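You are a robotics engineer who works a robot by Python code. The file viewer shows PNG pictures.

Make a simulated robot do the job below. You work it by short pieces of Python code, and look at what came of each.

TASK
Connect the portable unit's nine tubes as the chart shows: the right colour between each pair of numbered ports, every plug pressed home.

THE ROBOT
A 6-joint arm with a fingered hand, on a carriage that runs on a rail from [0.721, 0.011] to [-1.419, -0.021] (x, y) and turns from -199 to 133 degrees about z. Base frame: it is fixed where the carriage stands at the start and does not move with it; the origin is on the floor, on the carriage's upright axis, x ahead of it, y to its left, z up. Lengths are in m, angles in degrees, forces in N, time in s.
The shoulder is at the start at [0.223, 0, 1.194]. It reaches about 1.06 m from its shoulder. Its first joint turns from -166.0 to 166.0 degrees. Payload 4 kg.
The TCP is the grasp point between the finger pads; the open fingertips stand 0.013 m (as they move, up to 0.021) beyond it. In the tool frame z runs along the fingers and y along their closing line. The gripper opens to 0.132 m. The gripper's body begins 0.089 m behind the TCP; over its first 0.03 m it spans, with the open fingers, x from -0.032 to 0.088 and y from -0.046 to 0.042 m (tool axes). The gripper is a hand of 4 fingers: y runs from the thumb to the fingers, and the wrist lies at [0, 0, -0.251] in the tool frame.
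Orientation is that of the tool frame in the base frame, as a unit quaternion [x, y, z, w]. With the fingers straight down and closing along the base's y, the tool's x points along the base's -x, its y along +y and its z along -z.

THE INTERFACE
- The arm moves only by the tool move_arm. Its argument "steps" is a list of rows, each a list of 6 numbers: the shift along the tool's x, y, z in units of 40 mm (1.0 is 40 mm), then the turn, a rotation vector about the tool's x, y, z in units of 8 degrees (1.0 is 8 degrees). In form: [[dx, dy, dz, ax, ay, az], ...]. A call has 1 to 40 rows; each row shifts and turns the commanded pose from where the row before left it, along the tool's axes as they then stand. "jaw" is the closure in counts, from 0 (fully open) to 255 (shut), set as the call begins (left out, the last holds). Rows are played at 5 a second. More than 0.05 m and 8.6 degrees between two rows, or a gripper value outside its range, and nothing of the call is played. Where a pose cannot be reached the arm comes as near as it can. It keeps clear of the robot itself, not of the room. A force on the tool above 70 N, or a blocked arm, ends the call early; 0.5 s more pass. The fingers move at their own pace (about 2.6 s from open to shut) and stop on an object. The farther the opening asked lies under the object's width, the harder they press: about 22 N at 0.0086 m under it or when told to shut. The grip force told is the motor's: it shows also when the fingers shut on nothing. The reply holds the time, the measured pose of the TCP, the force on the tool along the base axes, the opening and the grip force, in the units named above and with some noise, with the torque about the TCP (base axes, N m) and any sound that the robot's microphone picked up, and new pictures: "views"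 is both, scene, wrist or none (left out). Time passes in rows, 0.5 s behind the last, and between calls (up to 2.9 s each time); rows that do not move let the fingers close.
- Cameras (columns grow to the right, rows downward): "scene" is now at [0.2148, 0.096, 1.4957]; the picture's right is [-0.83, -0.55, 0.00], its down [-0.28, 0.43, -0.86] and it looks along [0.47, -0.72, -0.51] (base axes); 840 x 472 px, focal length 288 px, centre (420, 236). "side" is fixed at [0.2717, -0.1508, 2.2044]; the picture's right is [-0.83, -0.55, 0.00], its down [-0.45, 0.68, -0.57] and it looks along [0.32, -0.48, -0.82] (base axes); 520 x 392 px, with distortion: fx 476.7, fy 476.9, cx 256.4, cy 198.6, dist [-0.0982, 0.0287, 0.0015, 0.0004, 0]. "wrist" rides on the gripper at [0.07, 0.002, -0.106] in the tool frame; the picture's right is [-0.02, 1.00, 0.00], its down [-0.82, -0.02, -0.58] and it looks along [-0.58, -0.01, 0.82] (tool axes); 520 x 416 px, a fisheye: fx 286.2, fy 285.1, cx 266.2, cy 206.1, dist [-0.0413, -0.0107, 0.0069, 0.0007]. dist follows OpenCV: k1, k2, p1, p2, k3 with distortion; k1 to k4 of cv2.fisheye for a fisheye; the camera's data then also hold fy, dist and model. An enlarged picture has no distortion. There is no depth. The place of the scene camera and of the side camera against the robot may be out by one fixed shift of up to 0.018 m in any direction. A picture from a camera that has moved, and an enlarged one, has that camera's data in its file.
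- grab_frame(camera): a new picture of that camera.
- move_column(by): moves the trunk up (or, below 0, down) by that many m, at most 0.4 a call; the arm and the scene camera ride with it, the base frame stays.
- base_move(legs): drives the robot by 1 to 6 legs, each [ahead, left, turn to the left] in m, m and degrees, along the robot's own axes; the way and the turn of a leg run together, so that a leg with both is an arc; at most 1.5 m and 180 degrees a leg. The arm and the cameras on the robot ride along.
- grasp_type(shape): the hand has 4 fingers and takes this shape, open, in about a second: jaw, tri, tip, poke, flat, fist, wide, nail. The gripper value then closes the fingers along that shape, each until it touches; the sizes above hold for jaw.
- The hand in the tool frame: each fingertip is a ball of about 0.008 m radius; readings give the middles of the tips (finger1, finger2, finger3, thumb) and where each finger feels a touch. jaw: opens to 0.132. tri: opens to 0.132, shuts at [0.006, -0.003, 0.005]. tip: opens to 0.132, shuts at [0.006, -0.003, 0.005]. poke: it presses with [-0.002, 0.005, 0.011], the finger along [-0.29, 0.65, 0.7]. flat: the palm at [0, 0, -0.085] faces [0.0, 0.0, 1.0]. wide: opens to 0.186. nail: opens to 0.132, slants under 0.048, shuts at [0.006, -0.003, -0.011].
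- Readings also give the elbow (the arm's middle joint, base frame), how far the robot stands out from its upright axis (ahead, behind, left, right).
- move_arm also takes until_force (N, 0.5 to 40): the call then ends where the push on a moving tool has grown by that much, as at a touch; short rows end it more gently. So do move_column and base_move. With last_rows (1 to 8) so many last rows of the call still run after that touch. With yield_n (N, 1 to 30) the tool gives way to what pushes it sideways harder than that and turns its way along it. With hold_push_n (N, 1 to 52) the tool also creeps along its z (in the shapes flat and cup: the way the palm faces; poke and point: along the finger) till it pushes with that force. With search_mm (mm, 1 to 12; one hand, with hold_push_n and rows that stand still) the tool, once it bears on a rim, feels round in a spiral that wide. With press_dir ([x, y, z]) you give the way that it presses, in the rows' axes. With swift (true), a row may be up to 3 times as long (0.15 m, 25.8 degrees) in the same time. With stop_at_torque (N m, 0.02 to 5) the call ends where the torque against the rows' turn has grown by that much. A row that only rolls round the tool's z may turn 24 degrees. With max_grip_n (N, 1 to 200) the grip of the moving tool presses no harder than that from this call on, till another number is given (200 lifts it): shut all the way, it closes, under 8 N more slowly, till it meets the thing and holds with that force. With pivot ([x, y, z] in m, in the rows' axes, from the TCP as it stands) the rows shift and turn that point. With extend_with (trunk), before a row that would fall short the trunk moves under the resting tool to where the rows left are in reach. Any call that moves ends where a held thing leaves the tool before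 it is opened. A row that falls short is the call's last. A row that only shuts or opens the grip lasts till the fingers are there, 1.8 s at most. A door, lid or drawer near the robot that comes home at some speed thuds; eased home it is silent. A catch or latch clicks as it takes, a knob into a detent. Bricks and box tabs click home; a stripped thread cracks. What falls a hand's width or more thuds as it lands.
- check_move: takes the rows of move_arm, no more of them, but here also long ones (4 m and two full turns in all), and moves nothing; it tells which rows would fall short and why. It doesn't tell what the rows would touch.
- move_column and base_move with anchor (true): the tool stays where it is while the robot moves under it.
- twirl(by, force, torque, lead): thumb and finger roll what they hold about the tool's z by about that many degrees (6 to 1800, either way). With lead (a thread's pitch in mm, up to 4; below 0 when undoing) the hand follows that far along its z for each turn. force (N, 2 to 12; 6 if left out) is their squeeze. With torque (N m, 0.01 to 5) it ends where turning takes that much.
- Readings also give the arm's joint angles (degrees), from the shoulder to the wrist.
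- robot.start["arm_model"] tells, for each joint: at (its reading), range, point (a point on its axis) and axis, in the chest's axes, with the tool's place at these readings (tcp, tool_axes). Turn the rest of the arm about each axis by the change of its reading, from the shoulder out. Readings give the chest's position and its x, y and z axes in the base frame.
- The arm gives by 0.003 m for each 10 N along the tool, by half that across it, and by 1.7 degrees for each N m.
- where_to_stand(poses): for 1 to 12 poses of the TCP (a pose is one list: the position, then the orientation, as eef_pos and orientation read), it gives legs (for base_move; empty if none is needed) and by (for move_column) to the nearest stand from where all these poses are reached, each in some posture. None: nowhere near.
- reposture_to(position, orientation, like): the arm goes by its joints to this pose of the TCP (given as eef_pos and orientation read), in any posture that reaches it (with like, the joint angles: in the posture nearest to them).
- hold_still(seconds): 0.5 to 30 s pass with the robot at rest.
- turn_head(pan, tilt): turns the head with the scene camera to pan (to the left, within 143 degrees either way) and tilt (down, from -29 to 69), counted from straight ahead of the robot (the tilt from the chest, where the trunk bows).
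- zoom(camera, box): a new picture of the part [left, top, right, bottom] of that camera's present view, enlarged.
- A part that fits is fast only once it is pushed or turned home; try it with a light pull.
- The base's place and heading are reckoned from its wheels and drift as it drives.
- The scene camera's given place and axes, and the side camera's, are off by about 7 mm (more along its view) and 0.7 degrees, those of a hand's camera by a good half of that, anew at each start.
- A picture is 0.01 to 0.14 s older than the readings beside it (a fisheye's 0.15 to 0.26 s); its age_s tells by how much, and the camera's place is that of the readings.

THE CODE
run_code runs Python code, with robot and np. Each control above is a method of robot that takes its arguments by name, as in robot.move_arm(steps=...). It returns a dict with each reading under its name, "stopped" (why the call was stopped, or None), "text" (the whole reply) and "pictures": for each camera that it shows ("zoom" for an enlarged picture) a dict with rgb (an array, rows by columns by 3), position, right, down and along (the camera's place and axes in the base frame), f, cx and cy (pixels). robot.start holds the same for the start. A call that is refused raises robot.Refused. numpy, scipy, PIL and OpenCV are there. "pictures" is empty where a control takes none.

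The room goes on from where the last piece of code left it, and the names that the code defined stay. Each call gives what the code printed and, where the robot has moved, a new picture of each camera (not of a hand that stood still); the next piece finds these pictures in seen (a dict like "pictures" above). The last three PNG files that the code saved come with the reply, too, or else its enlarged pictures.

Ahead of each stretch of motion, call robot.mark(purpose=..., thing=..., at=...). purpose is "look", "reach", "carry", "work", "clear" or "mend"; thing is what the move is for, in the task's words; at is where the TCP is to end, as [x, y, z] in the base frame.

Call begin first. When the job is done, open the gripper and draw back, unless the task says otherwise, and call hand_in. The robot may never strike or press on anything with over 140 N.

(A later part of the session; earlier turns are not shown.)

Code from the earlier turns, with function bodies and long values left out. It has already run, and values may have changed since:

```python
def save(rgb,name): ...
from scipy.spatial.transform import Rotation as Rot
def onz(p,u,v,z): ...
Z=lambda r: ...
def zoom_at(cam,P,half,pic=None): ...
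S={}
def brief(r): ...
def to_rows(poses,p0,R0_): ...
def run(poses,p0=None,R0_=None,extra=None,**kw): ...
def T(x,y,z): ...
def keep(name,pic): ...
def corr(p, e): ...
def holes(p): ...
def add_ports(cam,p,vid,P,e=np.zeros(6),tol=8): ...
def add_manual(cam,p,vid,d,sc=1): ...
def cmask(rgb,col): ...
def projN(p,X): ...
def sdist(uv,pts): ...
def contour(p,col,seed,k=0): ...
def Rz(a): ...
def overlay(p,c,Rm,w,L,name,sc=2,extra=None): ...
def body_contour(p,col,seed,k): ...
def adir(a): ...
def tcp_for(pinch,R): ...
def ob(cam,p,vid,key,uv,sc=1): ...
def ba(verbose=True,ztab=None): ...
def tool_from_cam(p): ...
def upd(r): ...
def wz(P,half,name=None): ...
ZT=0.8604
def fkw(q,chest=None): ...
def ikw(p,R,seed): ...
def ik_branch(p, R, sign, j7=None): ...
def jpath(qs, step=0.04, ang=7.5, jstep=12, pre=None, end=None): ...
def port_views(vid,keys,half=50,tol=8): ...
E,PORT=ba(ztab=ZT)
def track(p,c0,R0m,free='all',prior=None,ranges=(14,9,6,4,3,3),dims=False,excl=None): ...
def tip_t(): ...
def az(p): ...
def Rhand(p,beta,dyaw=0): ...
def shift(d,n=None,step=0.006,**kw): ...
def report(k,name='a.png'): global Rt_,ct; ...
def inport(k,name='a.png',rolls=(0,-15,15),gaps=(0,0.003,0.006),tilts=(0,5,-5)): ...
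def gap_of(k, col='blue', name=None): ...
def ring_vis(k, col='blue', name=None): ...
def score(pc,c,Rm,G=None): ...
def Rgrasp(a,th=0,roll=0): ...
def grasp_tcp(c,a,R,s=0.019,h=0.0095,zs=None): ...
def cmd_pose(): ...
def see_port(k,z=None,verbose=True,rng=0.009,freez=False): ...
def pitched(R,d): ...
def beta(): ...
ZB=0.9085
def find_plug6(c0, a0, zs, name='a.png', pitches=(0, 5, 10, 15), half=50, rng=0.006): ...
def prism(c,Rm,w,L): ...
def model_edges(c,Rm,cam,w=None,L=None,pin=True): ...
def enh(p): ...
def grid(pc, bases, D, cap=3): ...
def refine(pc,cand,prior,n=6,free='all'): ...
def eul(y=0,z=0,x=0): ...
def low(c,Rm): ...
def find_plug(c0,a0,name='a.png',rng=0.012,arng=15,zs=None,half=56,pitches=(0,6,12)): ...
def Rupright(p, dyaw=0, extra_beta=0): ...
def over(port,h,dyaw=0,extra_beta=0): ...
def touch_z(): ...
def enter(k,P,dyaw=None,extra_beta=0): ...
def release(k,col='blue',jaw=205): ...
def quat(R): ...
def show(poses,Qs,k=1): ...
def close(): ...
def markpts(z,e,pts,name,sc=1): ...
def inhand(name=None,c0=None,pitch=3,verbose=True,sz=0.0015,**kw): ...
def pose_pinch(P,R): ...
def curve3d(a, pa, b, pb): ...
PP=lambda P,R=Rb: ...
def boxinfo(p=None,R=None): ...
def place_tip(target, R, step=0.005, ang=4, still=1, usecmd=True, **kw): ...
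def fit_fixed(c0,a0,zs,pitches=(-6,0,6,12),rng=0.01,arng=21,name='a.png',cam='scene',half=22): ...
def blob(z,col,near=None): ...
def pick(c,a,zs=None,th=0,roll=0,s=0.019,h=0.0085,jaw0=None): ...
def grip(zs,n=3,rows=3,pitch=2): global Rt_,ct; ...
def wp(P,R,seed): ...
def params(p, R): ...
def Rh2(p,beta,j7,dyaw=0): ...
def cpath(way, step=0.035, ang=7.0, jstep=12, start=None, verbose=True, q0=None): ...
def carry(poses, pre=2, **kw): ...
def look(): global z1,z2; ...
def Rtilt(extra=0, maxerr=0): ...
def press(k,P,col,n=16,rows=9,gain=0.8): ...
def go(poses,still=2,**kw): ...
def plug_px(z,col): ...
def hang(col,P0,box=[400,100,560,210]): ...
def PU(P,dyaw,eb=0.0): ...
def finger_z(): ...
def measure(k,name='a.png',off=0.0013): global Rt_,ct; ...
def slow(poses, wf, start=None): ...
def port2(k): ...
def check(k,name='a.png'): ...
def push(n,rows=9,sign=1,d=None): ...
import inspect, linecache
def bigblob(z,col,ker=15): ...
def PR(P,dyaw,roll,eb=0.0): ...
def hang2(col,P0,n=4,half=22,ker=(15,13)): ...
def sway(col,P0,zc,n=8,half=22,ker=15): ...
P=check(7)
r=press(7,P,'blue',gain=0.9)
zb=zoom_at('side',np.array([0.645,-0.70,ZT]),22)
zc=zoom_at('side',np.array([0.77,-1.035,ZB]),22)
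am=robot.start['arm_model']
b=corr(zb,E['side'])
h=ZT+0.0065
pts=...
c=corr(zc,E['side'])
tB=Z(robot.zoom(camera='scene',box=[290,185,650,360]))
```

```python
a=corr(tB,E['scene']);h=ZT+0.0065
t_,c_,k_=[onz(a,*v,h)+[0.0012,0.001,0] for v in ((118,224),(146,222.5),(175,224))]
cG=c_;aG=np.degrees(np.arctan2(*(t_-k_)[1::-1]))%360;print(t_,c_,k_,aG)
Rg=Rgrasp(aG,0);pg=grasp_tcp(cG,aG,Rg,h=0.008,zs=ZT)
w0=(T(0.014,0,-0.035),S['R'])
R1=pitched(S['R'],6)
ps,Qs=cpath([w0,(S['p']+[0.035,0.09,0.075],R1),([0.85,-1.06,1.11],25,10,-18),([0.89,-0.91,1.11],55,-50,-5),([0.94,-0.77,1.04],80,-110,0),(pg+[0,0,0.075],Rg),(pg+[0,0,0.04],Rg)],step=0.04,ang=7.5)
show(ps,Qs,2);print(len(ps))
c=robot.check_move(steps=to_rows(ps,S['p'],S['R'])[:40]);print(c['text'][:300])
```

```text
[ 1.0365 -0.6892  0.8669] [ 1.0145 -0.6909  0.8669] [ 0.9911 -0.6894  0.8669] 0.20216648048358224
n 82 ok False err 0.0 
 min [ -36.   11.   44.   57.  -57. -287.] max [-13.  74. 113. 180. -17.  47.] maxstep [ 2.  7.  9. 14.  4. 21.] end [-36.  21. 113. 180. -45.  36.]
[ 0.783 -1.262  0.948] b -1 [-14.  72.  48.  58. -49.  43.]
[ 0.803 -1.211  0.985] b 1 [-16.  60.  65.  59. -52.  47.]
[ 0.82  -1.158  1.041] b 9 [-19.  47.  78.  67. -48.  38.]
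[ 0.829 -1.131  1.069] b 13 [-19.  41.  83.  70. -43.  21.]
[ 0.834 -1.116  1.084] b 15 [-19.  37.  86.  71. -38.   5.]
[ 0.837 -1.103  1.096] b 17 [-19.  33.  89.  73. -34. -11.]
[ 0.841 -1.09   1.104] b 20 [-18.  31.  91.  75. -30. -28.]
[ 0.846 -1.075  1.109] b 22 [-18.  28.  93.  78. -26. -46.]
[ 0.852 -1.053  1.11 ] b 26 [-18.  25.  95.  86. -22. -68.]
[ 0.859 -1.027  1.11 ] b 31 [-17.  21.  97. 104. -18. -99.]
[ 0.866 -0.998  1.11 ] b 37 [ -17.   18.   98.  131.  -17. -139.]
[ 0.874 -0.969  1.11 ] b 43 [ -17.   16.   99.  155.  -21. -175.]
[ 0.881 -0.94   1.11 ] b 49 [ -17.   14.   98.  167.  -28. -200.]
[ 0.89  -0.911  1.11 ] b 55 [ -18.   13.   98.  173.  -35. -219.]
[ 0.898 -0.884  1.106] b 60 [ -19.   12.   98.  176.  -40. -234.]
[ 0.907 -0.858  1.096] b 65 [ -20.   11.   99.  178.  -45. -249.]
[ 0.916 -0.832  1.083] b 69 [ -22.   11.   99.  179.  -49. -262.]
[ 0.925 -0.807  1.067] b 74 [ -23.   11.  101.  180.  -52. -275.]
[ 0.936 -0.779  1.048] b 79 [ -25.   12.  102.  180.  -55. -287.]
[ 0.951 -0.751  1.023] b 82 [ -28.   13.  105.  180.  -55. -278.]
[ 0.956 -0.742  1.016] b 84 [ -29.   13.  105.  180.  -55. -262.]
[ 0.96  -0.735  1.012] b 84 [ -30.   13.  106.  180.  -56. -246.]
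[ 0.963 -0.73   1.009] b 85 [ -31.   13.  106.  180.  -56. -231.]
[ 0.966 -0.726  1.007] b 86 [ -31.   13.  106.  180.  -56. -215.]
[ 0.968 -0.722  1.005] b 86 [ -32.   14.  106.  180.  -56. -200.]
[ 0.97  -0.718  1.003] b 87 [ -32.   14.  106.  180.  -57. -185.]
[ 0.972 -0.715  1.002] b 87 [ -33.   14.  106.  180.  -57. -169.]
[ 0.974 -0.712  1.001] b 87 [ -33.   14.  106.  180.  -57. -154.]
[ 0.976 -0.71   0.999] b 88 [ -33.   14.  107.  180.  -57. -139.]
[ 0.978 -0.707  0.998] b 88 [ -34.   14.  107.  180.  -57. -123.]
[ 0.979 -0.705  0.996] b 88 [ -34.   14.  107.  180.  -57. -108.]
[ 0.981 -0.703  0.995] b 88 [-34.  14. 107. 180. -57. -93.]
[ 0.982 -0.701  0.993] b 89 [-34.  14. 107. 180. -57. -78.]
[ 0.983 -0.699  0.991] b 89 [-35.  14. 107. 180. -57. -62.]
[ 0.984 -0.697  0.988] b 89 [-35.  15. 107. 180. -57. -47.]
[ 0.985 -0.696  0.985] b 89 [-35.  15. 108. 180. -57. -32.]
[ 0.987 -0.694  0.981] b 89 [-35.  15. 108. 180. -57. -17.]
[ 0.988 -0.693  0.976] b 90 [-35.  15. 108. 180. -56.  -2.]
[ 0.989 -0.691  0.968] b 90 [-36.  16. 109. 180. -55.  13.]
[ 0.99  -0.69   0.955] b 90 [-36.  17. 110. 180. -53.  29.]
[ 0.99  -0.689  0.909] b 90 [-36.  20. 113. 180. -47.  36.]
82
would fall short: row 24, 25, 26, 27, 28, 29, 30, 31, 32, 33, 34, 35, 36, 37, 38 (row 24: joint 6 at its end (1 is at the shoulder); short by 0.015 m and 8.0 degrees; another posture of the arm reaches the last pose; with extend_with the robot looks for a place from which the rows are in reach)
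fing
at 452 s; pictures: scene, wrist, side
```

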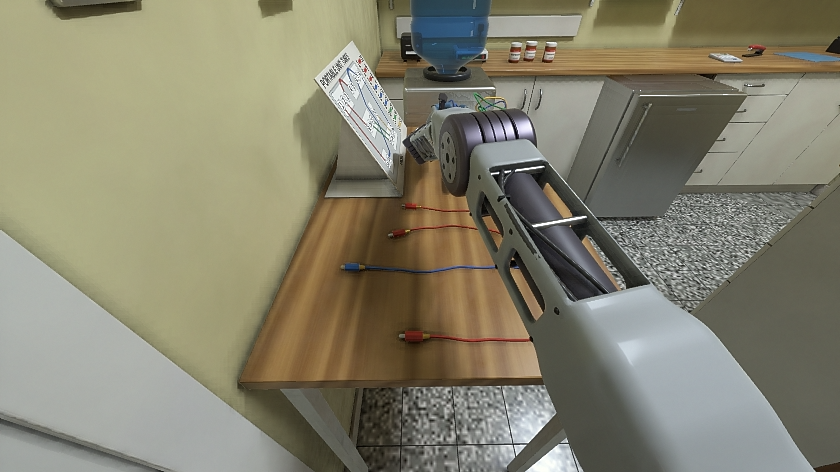

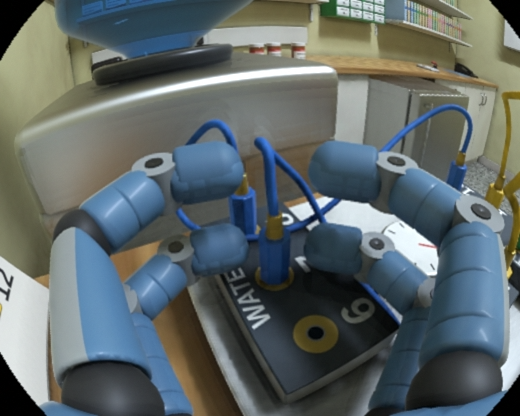

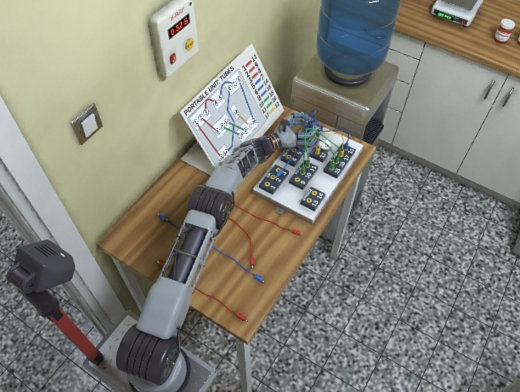

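```python
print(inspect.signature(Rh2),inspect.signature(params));print(params(S['p'],S['R']),params(pg,Rg))
def j7_for(p,R,b=90,lo=-172,hi=172):
    js=np.arange(lo,hi,0.1);e=[Rot.from_matrix(Rh2(np.array(p),b,j,0).T@R).magnitude() for j in js];i=int(np.argmin(e));return js[i],np.degrees(e[i])
jf,e=j7_for(pg,Rg);print(jf,e)
ps,Qs=cpath([w0,(S['p']+[0.03,0.09,0.075],R1),([0.815,-1.07,1.12],14,66,-8),([0.82,-0.97,1.14],30,25,0),([0.86,-0.85,1.13],55,-40,0),([0.94,-0.74,1.05],80,-110,0),(pg+[0,0,0.075],90,jf,0),(pg+[0,0,0.04],90,jf,0)],step=0.04,ang=7.8)
show(ps,Qs,2);print(len(ps))
c=robot.check_move(steps=to_rows(ps,S['p'],S['R'])[:40]);print(c['text'][:300])
```

```text
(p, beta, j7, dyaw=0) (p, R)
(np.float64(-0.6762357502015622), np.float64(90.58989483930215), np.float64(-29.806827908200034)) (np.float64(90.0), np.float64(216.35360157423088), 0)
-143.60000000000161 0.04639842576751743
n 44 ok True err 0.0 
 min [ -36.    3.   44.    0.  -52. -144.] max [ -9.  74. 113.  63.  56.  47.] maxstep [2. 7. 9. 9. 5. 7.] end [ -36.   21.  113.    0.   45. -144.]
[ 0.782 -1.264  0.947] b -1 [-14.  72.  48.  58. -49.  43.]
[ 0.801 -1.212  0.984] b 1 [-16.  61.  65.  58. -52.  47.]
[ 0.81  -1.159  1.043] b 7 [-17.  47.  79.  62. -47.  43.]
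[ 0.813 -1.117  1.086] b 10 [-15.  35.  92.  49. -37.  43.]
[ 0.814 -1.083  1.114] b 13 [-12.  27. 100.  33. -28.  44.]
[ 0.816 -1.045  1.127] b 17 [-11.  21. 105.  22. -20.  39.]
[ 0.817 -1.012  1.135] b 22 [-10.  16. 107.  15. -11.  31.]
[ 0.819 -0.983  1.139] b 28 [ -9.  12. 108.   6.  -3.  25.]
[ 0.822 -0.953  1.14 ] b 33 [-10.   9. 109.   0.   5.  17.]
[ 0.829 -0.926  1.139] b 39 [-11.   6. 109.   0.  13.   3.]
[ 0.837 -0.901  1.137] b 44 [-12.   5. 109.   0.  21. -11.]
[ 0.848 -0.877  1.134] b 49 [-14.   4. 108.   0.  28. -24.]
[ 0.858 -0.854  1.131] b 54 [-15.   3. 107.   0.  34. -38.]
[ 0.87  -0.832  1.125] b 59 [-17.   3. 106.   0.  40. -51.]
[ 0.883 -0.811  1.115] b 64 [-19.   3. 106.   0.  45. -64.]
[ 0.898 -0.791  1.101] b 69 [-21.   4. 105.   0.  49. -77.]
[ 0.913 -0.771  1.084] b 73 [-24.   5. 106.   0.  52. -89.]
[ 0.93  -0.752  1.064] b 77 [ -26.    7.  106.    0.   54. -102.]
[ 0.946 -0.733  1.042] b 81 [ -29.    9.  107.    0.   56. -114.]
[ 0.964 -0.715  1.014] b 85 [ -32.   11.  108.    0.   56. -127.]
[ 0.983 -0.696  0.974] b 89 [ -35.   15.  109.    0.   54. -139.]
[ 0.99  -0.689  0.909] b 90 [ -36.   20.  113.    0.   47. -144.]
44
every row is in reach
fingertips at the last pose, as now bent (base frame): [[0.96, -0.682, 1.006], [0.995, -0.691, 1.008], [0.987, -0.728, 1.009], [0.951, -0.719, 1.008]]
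at 452 s; pictures: scene, wrist, side
```

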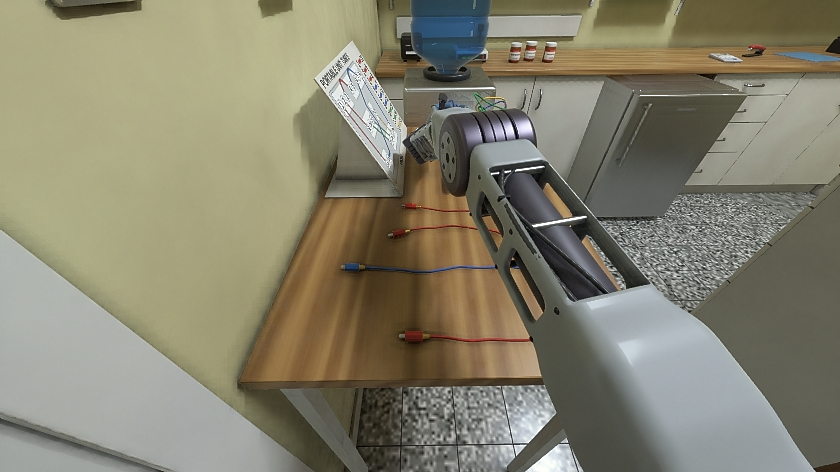

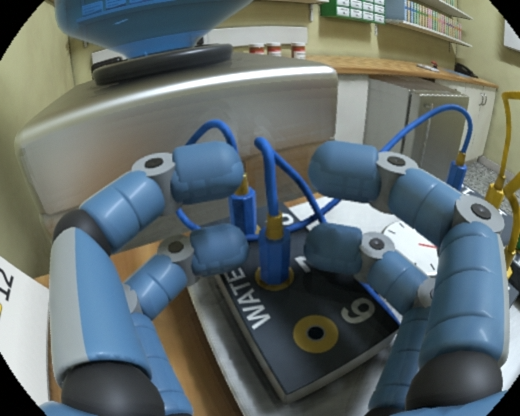

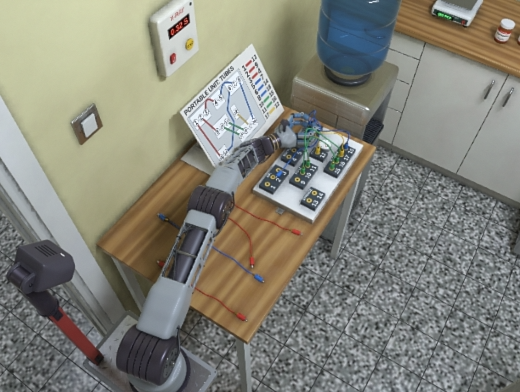

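```python
ps,Qs=cpath([(T(0.014,-0.003,-0.035),S['R']),(S['p']+[0.045,0.09,0.075],R1),([0.825,-1.07,1.12],14,66,-8),([0.825,-0.97,1.14],30,25,0),([0.86,-0.85,1.13],55,-40,0),([0.94,-0.74,1.05],80,-110,0),(pg+[0,0,0.075],90,jf,0),(pg+[0,0,0.04],90,jf,0)],step=0.04,ang=8.0)
print(len(ps))
robot.mark(purpose='reach',thing='blue tube for 6-14, first plug',at=[float(v) for v in pg])
r=go(ps,jaw=214)
cG,aG=find_plug(cG,aG,'a.png',rng=0.009,arng=9,zs=ZT,pitches=(0,6));look()
```

```text
n 44 ok True err 0.0 
 min [ -36.    3.   44.    0.  -52. -144.] max [-10.  74. 113.  64.  56.  46.] maxstep [2. 7. 8. 9. 5. 7.] end [ -36.   21.  113.    0.   45. -144.]
44
t 462.0 p [0.9901, -0.6885, 0.9004] F [-0.8, 0.5, 1.6] M [0.03, 0.02, -0.02] w 0.0212 gf 0.1 q [-36.1, 21.2, 0.0, 113.0, 0.2, 46.0, -143.6] stopped None
  miss mm [0.8 0.3 2.4] deg [0.26 0.11 0.03]
plug at [ 1.0127 -0.6965  0.8684] a 359.2 pin down 5.4 score 560 med 0.13 in tool [-0.022  -0.0075  0.0313]
at 462 s; pictures: scene, wrist, side, a.png, b.png, c.png
```

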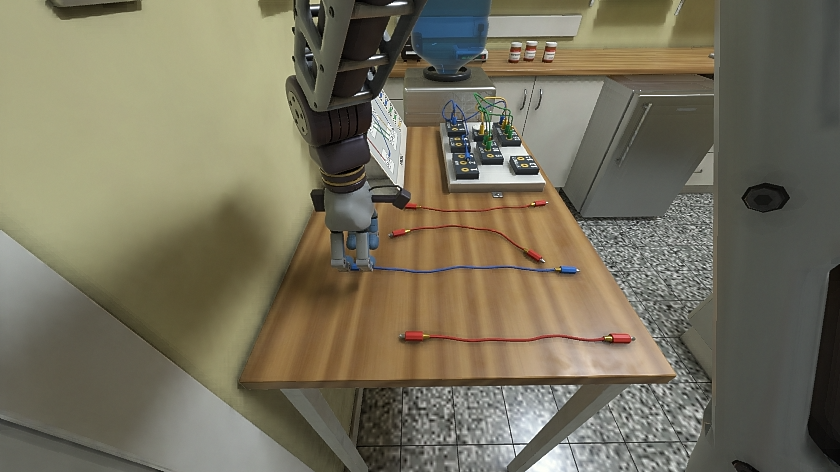

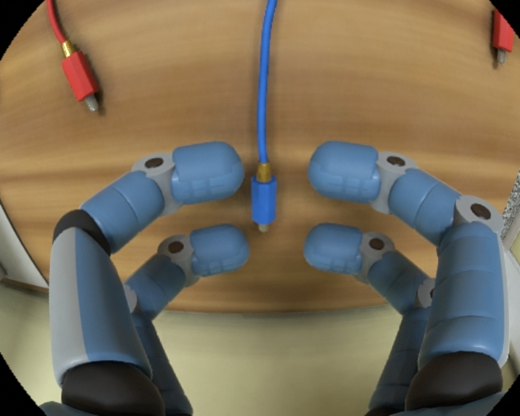

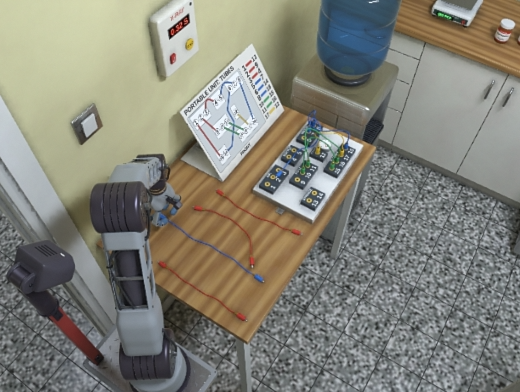

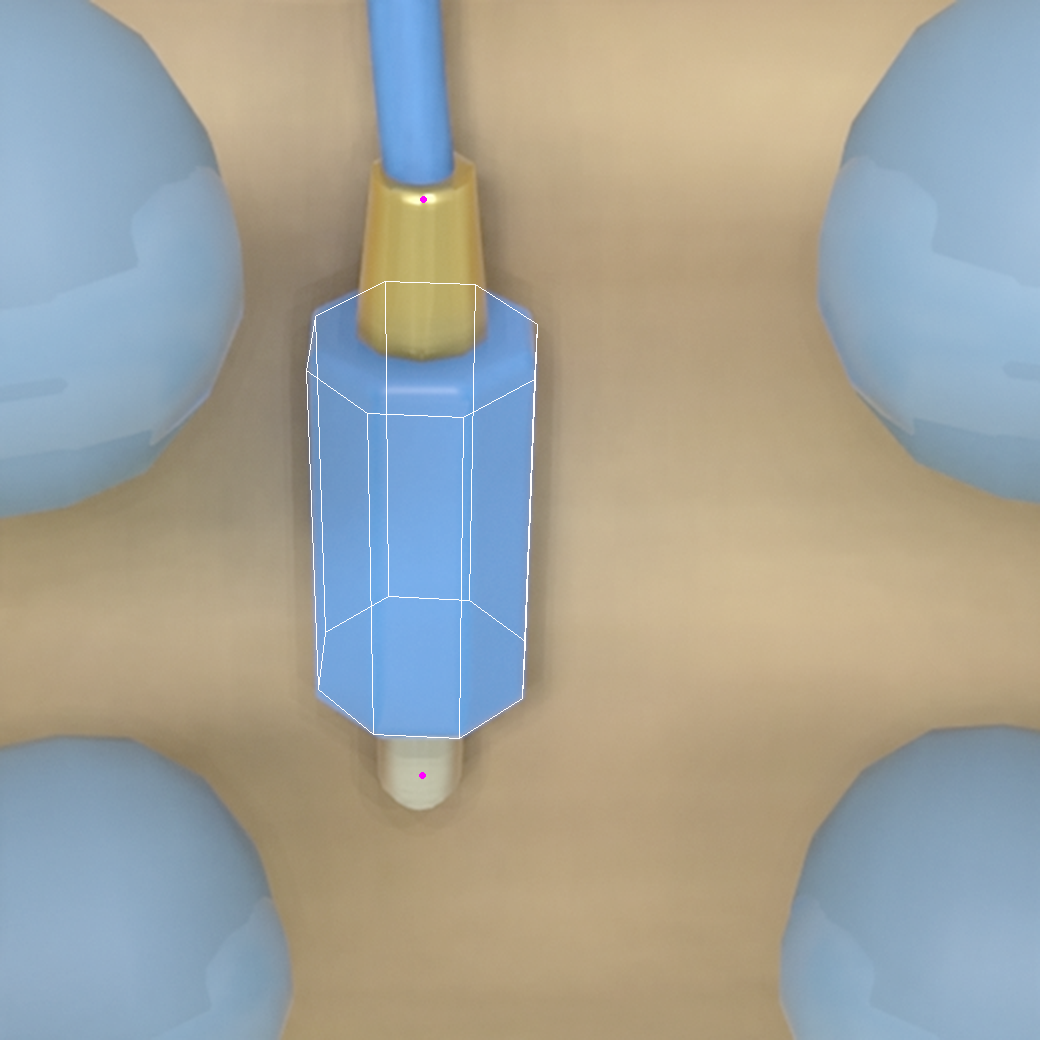

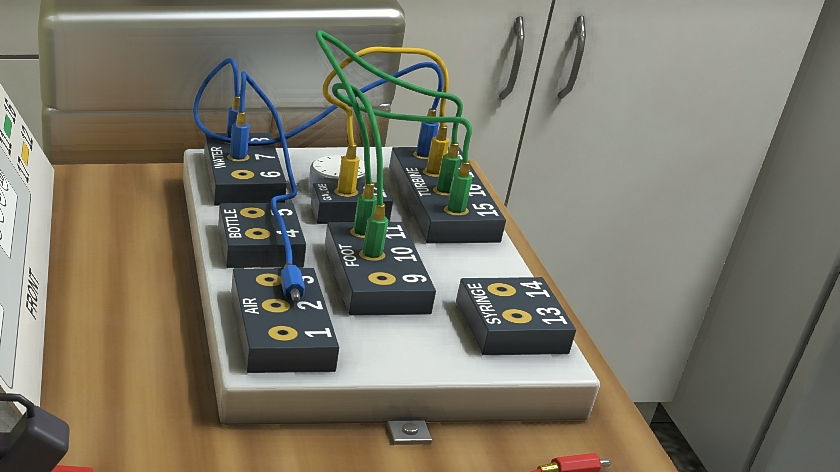

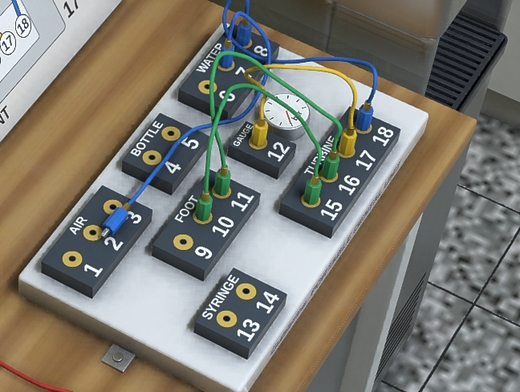

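```python
r=pick(cG,aG,zs=ZT,th=0.5,h=0.0085)
grip(ZT,n=3,rows=2,pitch=0)
```

```text
from commanded pose [-0.   0.4 -2.4]
t 463.5 p [0.9877, -0.6965, 0.8598] F [-0.1, 0.1, -1.0] M [0.0, 0.0, 0.01] w 0.0212 gf 0.0 q [-35.2, 24.9, 0.0, 114.6, 0.4, 40.2, -143.4] stopped None
  miss mm [-0.1 -1.6  2.7] deg [-0.21 -0.05 -0.13]
pinch height 0.0113 plug in tool [-0.0246  0.0002 -0.0077] None
t 464.3 p [0.9891, -0.696, 0.8582] F [-0.4, 0.4, -0.8] M [-0.01, 0.06, 0.03] w 0.0212 gf 0.0 q [-35.2, 25.1, 0.0, 114.7, 0.4, 39.8, -143.4] stopped None
pinch height 0.0098 None
t 466.7 p [0.9891, -0.6959, 0.8582] F [0.7, -0.9, 3.1] M [0.01, 0.04, 0.0] w 0.0025 gf 5.0 q [-35.2, 25.2, 0.0, 114.7, 0.3, 39.9, -143.3] stopped None
pinch height 0.0097 [[0.0177, 0.0055, -0.0102], [-0.0183, 0.0134, -0.0111], [-0.0181, -0.012, -0.0108], [0.019, -0.009, -0.0102]] [[0.0179, 0.0067, -0.0025], [-0.0193, 0.0078, -0.0104], [-0.0183, -0.0065, -0.012], [0.016, -0.0063, -0.0016]]
in hand: centre [-0.0247 -0.0013 -0.0093] pitch -3.0 side 1.6 roll -1.3 tip [-0.0471 -0.0006 -0.0105] score 615 med 0.29
touch z -0.011424999999999998
at 467 s; pictures: scene, wrist, side, a.png
```

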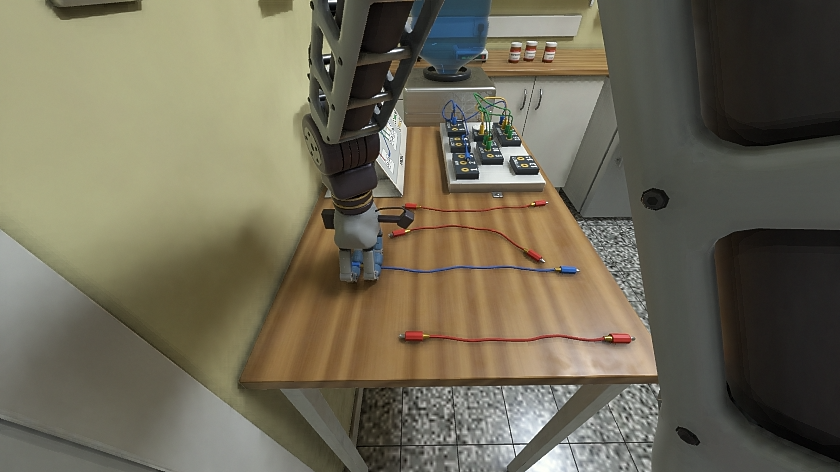

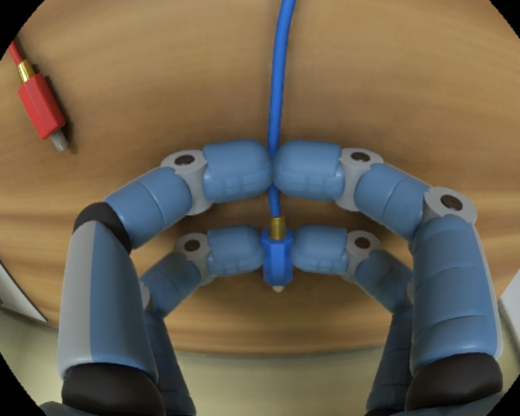

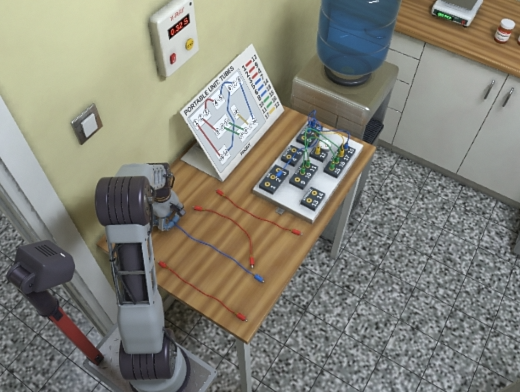

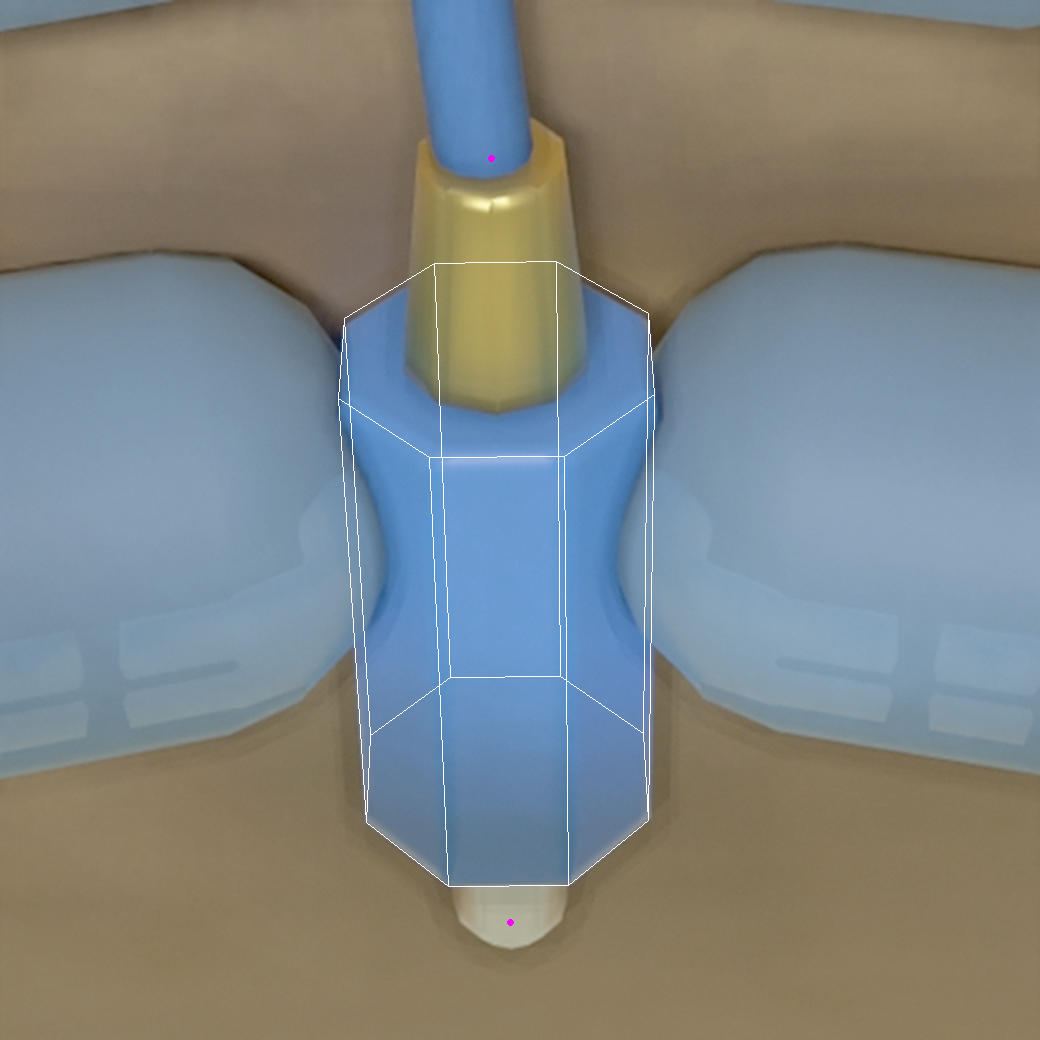

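```python
RI=Rupright(PORT[14],30,1.5);pI=PORT[14]+[0,0,0.012]-RI@tip_t()
def PW_(P,b,j,dy=0):
    P=np.array(P,float);R=Rh2(P,b,j,dy);p=pose_pinch(P,R);R=Rh2(p,b,j,dy);return (pose_pinch(P,R),b,j,dy)
print(params(S['p'],S['R']),params(pI,RI))
j0=j7_for(S['p'],S['R'])[0]
way=[(S['p']+[-0.004,0,0.022],90,j0,0),PW_([0.93,-0.705,1.03],82,-108),PW_([0.835,-0.72,1.10],68,-62),PW_([0.73,-0.745,1.155],53,-12),PW_([0.645,-0.80,1.165],37,34),PW_([0.605,-0.885,1.115],18,68,4),PW_([0.608,-0.975,1.04],4,86,22),(pI+[0,0.002,0.018],RI)]
import builtins
ps,Qs=cpath(way,step=0.032,ang=7.8,ramp=4,start=(S['p'],S['R']))
show(ps,Qs,2);print(len(ps))
```

```text
(np.float64(89.57982597325523), np.float64(216.9791563560551), 0) (np.float64(-1.4496860709826176), np.float64(91.61699486795825), np.float64(29.77470683142542))
n 89 ok False err 0.0 
 min [ -35.  -15.  107.  -47.  -70. -502.] max [  20.   43.  128.    7.   51. -143.] maxstep [ 2.  7.  4. 42. 10. 49.] end [  20.   43.  107.  -47.  -70. -247.]
[ 0.989 -0.697  0.859] b 90 [ -35.   25.  115.    0.   40. -146.]
[ 0.989 -0.697  0.859] b 90 [ -35.   25.  115.    0.   40. -159.]
[ 0.989 -0.697  0.859] b 90 [ -35.   25.  114.    0.   40. -174.]
[ 0.989 -0.697  0.859] b 90 [ -35.   25.  114.    0.   40. -190.]
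[ 0.989 -0.697  0.859] b 90 [ -35.   25.  114.    0.   40. -205.]
[ 0.989 -0.697  0.859] b 90 [ -35.   25.  114.    0.   40. -221.]
[ 0.989 -0.697  0.859] b 90 [ -35.   25.  114.    0.   40. -237.]
[ 0.989 -0.697  0.859] b 90 [ -35.   25.  114.   -0.   40. -252.]
[ 0.989 -0.697  0.859] b 90 [ -35.   25.  114.   -0.   40. -268.]
[ 0.989 -0.697  0.859] b 90 [ -35.   25.  114.   -0.   40. -283.]
[ 0.989 -0.697  0.859] b 90 [ -35.   25.  114.   -0.   40. -299.]
[ 0.989 -0.697  0.859] b 90 [ -35.   25.  114.   -0.   40. -314.]
[ 0.989 -0.697  0.86 ] b 90 [ -35.   25.  114.   -0.   40. -330.]
[ 0.989 -0.697  0.86 ] b 90 [ -35.   25.  114.   -0.   40. -346.]
[ 0.988 -0.697  0.86 ] b 90 [ -35.   25.  114.   -0.   40. -361.]
[ 0.988 -0.697  0.86 ] b 90 [ -35.   25.  114.   -0.   40. -377.]
[ 0.988 -0.697  0.861] b 90 [ -35.   25.  114.   -0.   40. -393.]
[ 0.988 -0.697  0.861] b 90 [ -35.   25.  114.    0.   41. -408.]
[ 0.988 -0.697  0.862] b 90 [ -35.   25.  114.    0.   41. -424.]
[ 0.988 -0.697  0.862] b 90 [ -35.   25.  114.    0.   41. -439.]
[ 0.988 -0.697  0.863] b 90 [ -35.   25.  114.    0.   41. -455.]
[ 0.988 -0.697  0.865] b 90 [ -35.   25.  114.    0.   41. -471.]
[ 0.987 -0.697  0.867] b 90 [ -35.   24.  114.    0.   41. -486.]
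[ 0.986 -0.697  0.876] b 90 [ -35.   24.  114.    0.   43. -502.]
[ 0.962 -0.695  0.933] b 87 [ -33.   16.  115.    0.   46. -491.]
[ 0.938 -0.694  0.985] b 85 [ -30.    9.  116.    0.   50. -479.]
[ 0.915 -0.693  1.021] b 81 [ -28.    4.  117.    0.   51. -466.]
[ 0.893 -0.695  1.044] b 78 [ -25.   -0.  118.    0.   50. -453.]
[ 0.873 -0.699  1.061] b 74 [ -23.   -4.  120.    0.   48. -441.]
[ 0.852 -0.705  1.076] b 70 [ -20.   -7.  121.    0.   46. -428.]
[ 0.83  -0.71   1.092] b 66 [ -17.  -10.  122.    0.   44. -416.]
[ 0.808 -0.719  1.11 ] b 63 [ -14.  -12.  122.    0.   42. -404.]
[ 0.785 -0.729  1.126] b 59 [ -10.  -13.  122.    0.   40. -391.]
[ 0.762 -0.741  1.139] b 55 [  -7.  -14.  123.    0.   37. -379.]
[ 0.738 -0.754  1.149] b 51 [  -4.  -15.  123.    0.   33. -367.]
[ 0.712 -0.77   1.157] b 47 [  -1.  -15.  123.    0.   29. -354.]
[ 0.686 -0.789  1.164] b 43 [   2.  -13.  123.    0.   23. -341.]
[ 0.662 -0.812  1.167] b 38 [   5.  -12.  124.    0.   16. -329.]
[ 0.639 -0.838  1.163] b 32 [   7.   -9.  125.    7.    5. -322.]
[ 0.617 -0.871  1.146] b 24 [  10.   -3.  128.  -16.  -11. -287.]
[ 0.609 -0.914  1.12 ] b 16 [  13.    6.  128.  -18.  -30. -275.]
[ 0.61  -0.96   1.083] b 8 [  18.   19.  124.  -34.  -50. -258.]
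[ 0.614 -1.004  1.037] b 2 [  20.   32.  115.  -43.  -63. -250.]
[ 0.624 -1.032  0.999] b -1 [  20.   41.  109.  -46.  -69. -248.]
[ 0.628 -1.04   0.986] b -1 [  20.   43.  107.  -47.  -70. -247.]
89
at 467 s; pictures: none, as the robot has not moved
```

```python
if 'params0' not in globals():params0=params
def params(p,R):
    b,j,d=params0(p,R);return b,(j+180)%360-180,d
ps,Qs=cpath(way,step=0.032,ang=7.8,ramp=4,start=(S['p'],S['R']))
show(ps,Qs,2);print(len(ps))
c=robot.check_move(steps=to_rows(ps,S['p'],S['R'])[:40]);print(c['text'][:300])
```

```text
n 45 ok True err 0.0 
 min [ -35.  -15.  107.  -47.  -70. -143.] max [ 20.  43. 128.  12.  51. 113.] maxstep [ 2.  7.  4. 38. 10. 44.] end [ 20.  43. 107. -47. -70. 113.]
[ 0.987 -0.697  0.868] b 90 [ -35.   24.  114.    0.   41. -143.]
[ 0.972 -0.696  0.919] b 89 [ -34.   19.  114.    0.   47. -139.]
[ 0.949 -0.694  0.968] b 86 [ -32.   12.  115.    0.   50. -126.]
[ 0.928 -0.693  1.004] b 83 [ -29.    7.  116.    0.   51. -114.]
[ 0.907 -0.694  1.03 ] b 80 [ -27.    2.  117.    0.   51. -101.]
[ 0.886 -0.696  1.05 ] b 76 [-24.  -2. 119.   0.  49. -89.]
[ 0.866 -0.701  1.066] b 73 [-22.  -5. 120.   0.  47. -77.]
[ 0.845 -0.706  1.081] b 69 [-19.  -8. 122.   0.  45. -64.]
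[ 0.824 -0.713  1.097] b 65 [-16. -10. 122.   0.  43. -52.]
[ 0.802 -0.721  1.114] b 62 [-13. -12. 122.   0.  41. -40.]
[ 0.779 -0.731  1.129] b 58 [-10. -14. 122.   0.  39. -28.]
[ 0.757 -0.743  1.142] b 54 [ -7. -15. 123.   0.  36. -16.]
[ 0.733 -0.757  1.15 ] b 50 [ -3. -15. 123.   0.  32.  -4.]
[ 0.708 -0.773  1.158] b 47 [ -0. -14. 123.   0.  28.   8.]
[ 0.682 -0.793  1.165] b 42 [  3. -13. 123.   0.  22.  21.]
[ 0.659 -0.815  1.167] b 37 [  5. -11. 124.   0.  15.  33.]
[ 0.636 -0.842  1.161] b 31 [  8.  -8. 126.  12.   4.  34.]
[ 0.615 -0.874  1.144] b 24 [ 10.  -2. 128. -16. -12.  73.]
[ 0.609 -0.917  1.118] b 15 [ 13.   7. 128. -19. -31.  86.]
[ 0.61  -0.962  1.081] b 7 [ 18.  20. 124. -35. -50. 102.]
[ 0.614 -1.005  1.036] b 2 [ 20.  32. 115. -43. -63. 110.]
[ 0.624 -1.032  0.999] b -1 [ 20.  41. 109. -46. -69. 112.]
[ 0.628 -1.04   0.986] b -1 [ 20.  43. 107. -47. -70. 113.]
45
would fall short: row 34, 35, 36, 37, 38 (row 34: the arm can't take that pose from this posture; short by 0.016 m and 6.0 degrees; another posture of the arm reaches the last pose; with extend_with the robot looks for a place from which the rows are in reach)
fingertips at the last pose, as now ben
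at 470 s; pictures: scene, wrist, side
```

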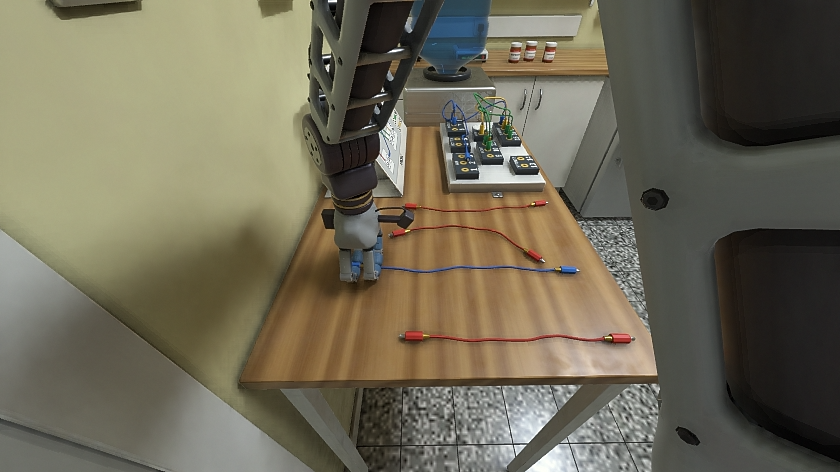

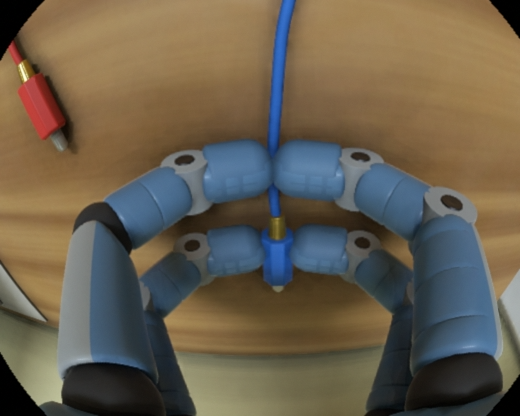

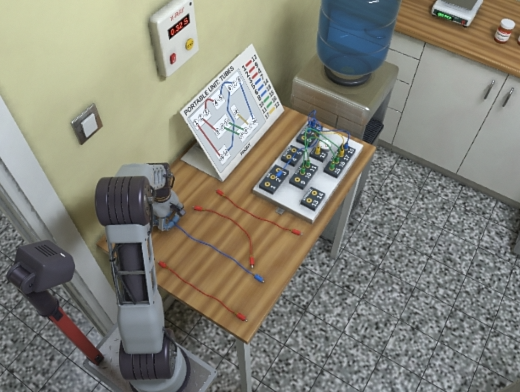

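```python
way=[(S['p']+[-0.004,0,0.022],90,j0,0),PW_([0.93,-0.705,1.03],82,-108),PW_([0.835,-0.72,1.10],68,-62),PW_([0.73,-0.745,1.155],53,-12),PW_([0.645,-0.80,1.165],37,34),PW_([0.605,-0.885,1.115],18,68,0),PW_([0.608,-0.975,1.04],4,86,21),(pI+[0,0.002,0.018],RI)]
ps,Qs=cpath(way,step=0.032,ang=7.8,ramp=4,start=(S['p'],S['R']))
show(ps[28:],Qs[28:],1);print(len(ps))
c=robot.check_move(steps=to_rows(ps,S['p'],S['R'])[:40]);print(c['text'][:200])
if c['text'].startswith('every row'):
    robot.mark(purpose='carry',thing='blue tube for 6-14, first plug to port 14',at=[float(v) for v in pI])
    r=carry(ps,pre=2,jaw=255,max_grip_n=18)
    P=measure(14,off=0.0025);look()
```

```text
n 45 ok True err 0.0 
 min [ -35.  -15.  107.  -47.  -70. -143.] max [ 20.  43. 128.   0.  51. 113.] maxstep [ 3.  7.  4. 12. 10. 12.] end [ 20.  43. 107. -47. -70. 113.]
[ 0.679 -0.796  1.165] b 42 [  3. -13. 123.   0.  21.  22.]
[ 0.667 -0.807  1.167] b 39 [  4. -12. 124.   0.  18.  29.]
[ 0.656 -0.819  1.167] b 36 [  6. -11. 124.   0.  13.  35.]
[ 0.644 -0.832  1.165] b 33 [  7.  -9. 125.   0.   8.  42.]
[ 0.633 -0.846  1.159] b 30 [  8.  -7. 126.   0.   2.  48.]
[ 0.622 -0.861  1.152] b 27 [  9.  -5. 127.  -0.  -6.  54.]
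[ 0.613 -0.879  1.142] b 23 [  9.  -2. 128.  -0. -14.  61.]
[ 0.608 -0.899  1.13 ] b 19 [  9.   3. 128.  -0. -22.  67.]
[ 0.608 -0.922  1.114] b 14 [ 11.   8. 128.  -8. -32.  79.]
[ 0.609 -0.943  1.098] b 11 [ 14.  13. 127. -20. -41.  91.]
[ 0.609 -0.963  1.081] b 7 [ 17.  19. 124. -30. -50. 100.]
[ 0.61  -0.984  1.06 ] b 4 [ 19.  26. 120. -38. -57. 106.]
[ 0.614 -1.005  1.037] b 2 [ 20.  32. 116. -42. -63. 109.]
[ 0.619 -1.021  1.015] b 0 [ 20.  37. 112. -44. -67. 111.]
[ 0.624 -1.031  0.999] b -1 [ 20.  41. 109. -46. -69. 112.]
[ 0.627 -1.038  0.989] b -1 [ 20.  43. 107. -46. -70. 113.]
[ 0.628 -1.04   0.986] b -1 [ 20.  43. 107. -47. -70. 113.]
45
every row is in reach
fingertips at the last pose, as now bent (base frame): [[0.605, -0.977, 1.075], [0.594, -0.976, 1.04], [0.619, -0.97, 1.038], [0.619, -0.974, 1.075]]
cmd-meas mm [ 0.2  1.2 -2.1]
t 483.0 p [0.6289, -1.0401, 0.9832] F [0.4, -0.5, -0.2] M [0.03, 0.0, -0.02] w 0.0003 gf 17.9 q [19.5, 43.6, 0.0, 106.9, -46.4, -70.4, 112.7] stopped None
  miss mm [ 0.7 -1.2 -2.5] touch [None, [-0.0181, 0.0068, -0.0118], [-0.0184, -0.0059, -0.0125], None] heard None
finger z -0.0126 touch z -0.0117 prior -0.0104
in hand: centre [-0.0247 -0.0012 -0.0103] pitch -1.8 side 1.2 roll -0.4 tip [-0.0471 -0.0008 -0.0109] score 605 med 0.18
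port 14 [ 0.6279 -1.0315  0.9085] off mm [1.8 0.9 0. ] ring d 18.02 n 380 by size [1.8 1.  0.2]
tip-port mm [-1.1  0.4 27.4] axis [ 0.006  0.008 -1.   ] beta -1.5
at 483 s; pictures: scene, wrist, side, a.png, b.png, c.png
```

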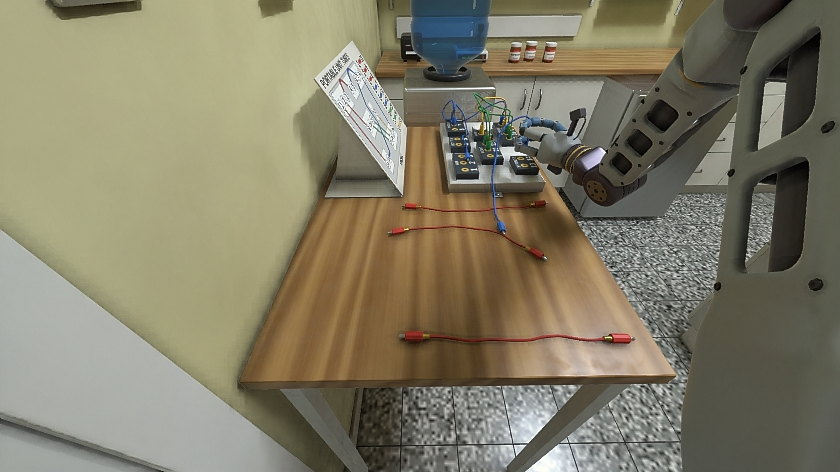

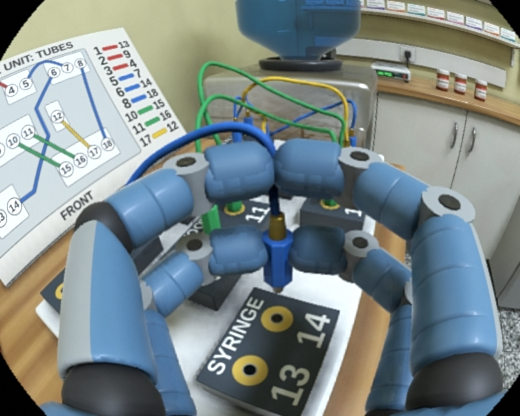

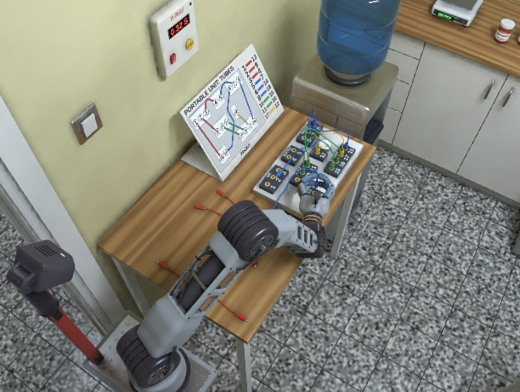

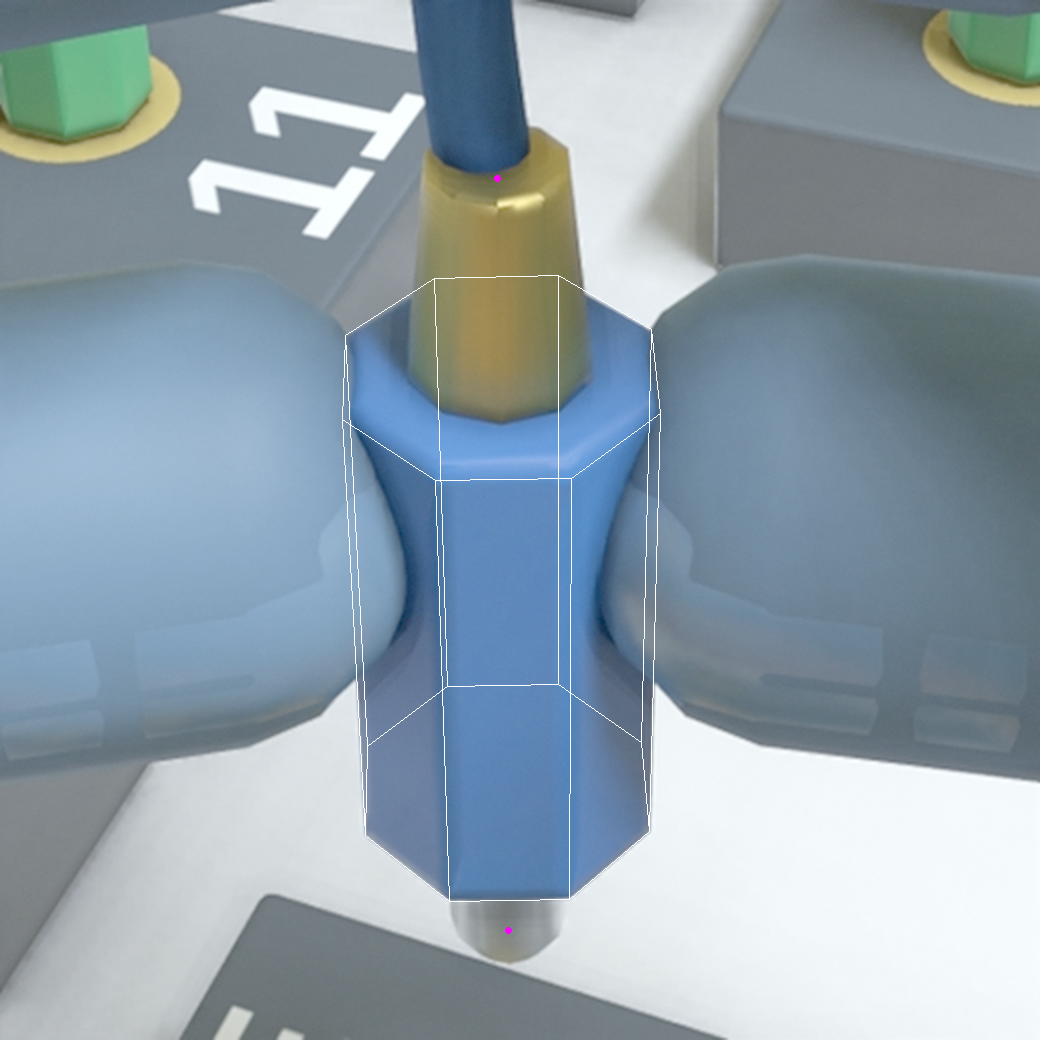

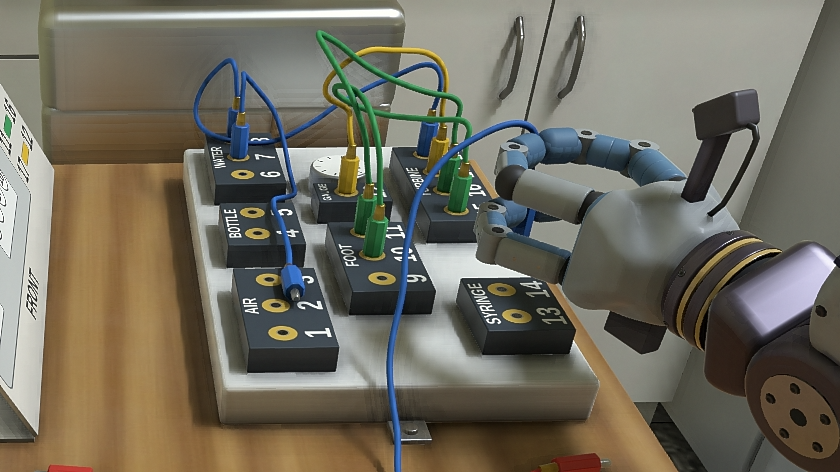

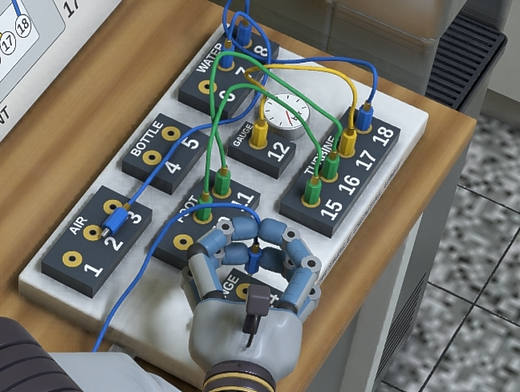

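```python
r=place_tip(P+[0,0,0.002],Rtilt(1.5),step=0.008,still=2)
P=check(14);print(r.get('touch'))
tB=Z(robot.zoom(camera='scene',box=[440,185,580,275]));save(tB['rgb'],'b.png')
```

```text
t 484.3 p [0.6288, -1.0406, 0.9571] F [-0.3, 0.5, 1.1] M [0.01, 0.01, 0.01] w 0.0003 gf 18.0 q [19.3, 45.6, 0.0, 106.7, -46.4, -70.0, 111.0] stopped None
  miss mm [-0.   1.2 -0.7] deg [ 0.42 -0.05  0.05]
port 14 [ 0.6288 -1.0303  0.9085] off mm [2.7 2.  0. ] ring d 17.92 n 319 by size [ 2.8  1.7 -0.5]
tip-port mm [-0.9  0.6  1.7] ahead -0.9 left -0.6 axis [-0.01   0.031 -0.999] beta 0.1
[None, [-0.0177, 0.0073, -0.0122], [-0.0179, -0.0063, -0.0114], None]
at 484 s; pictures: scene, wrist, side, a.png, b.png
```

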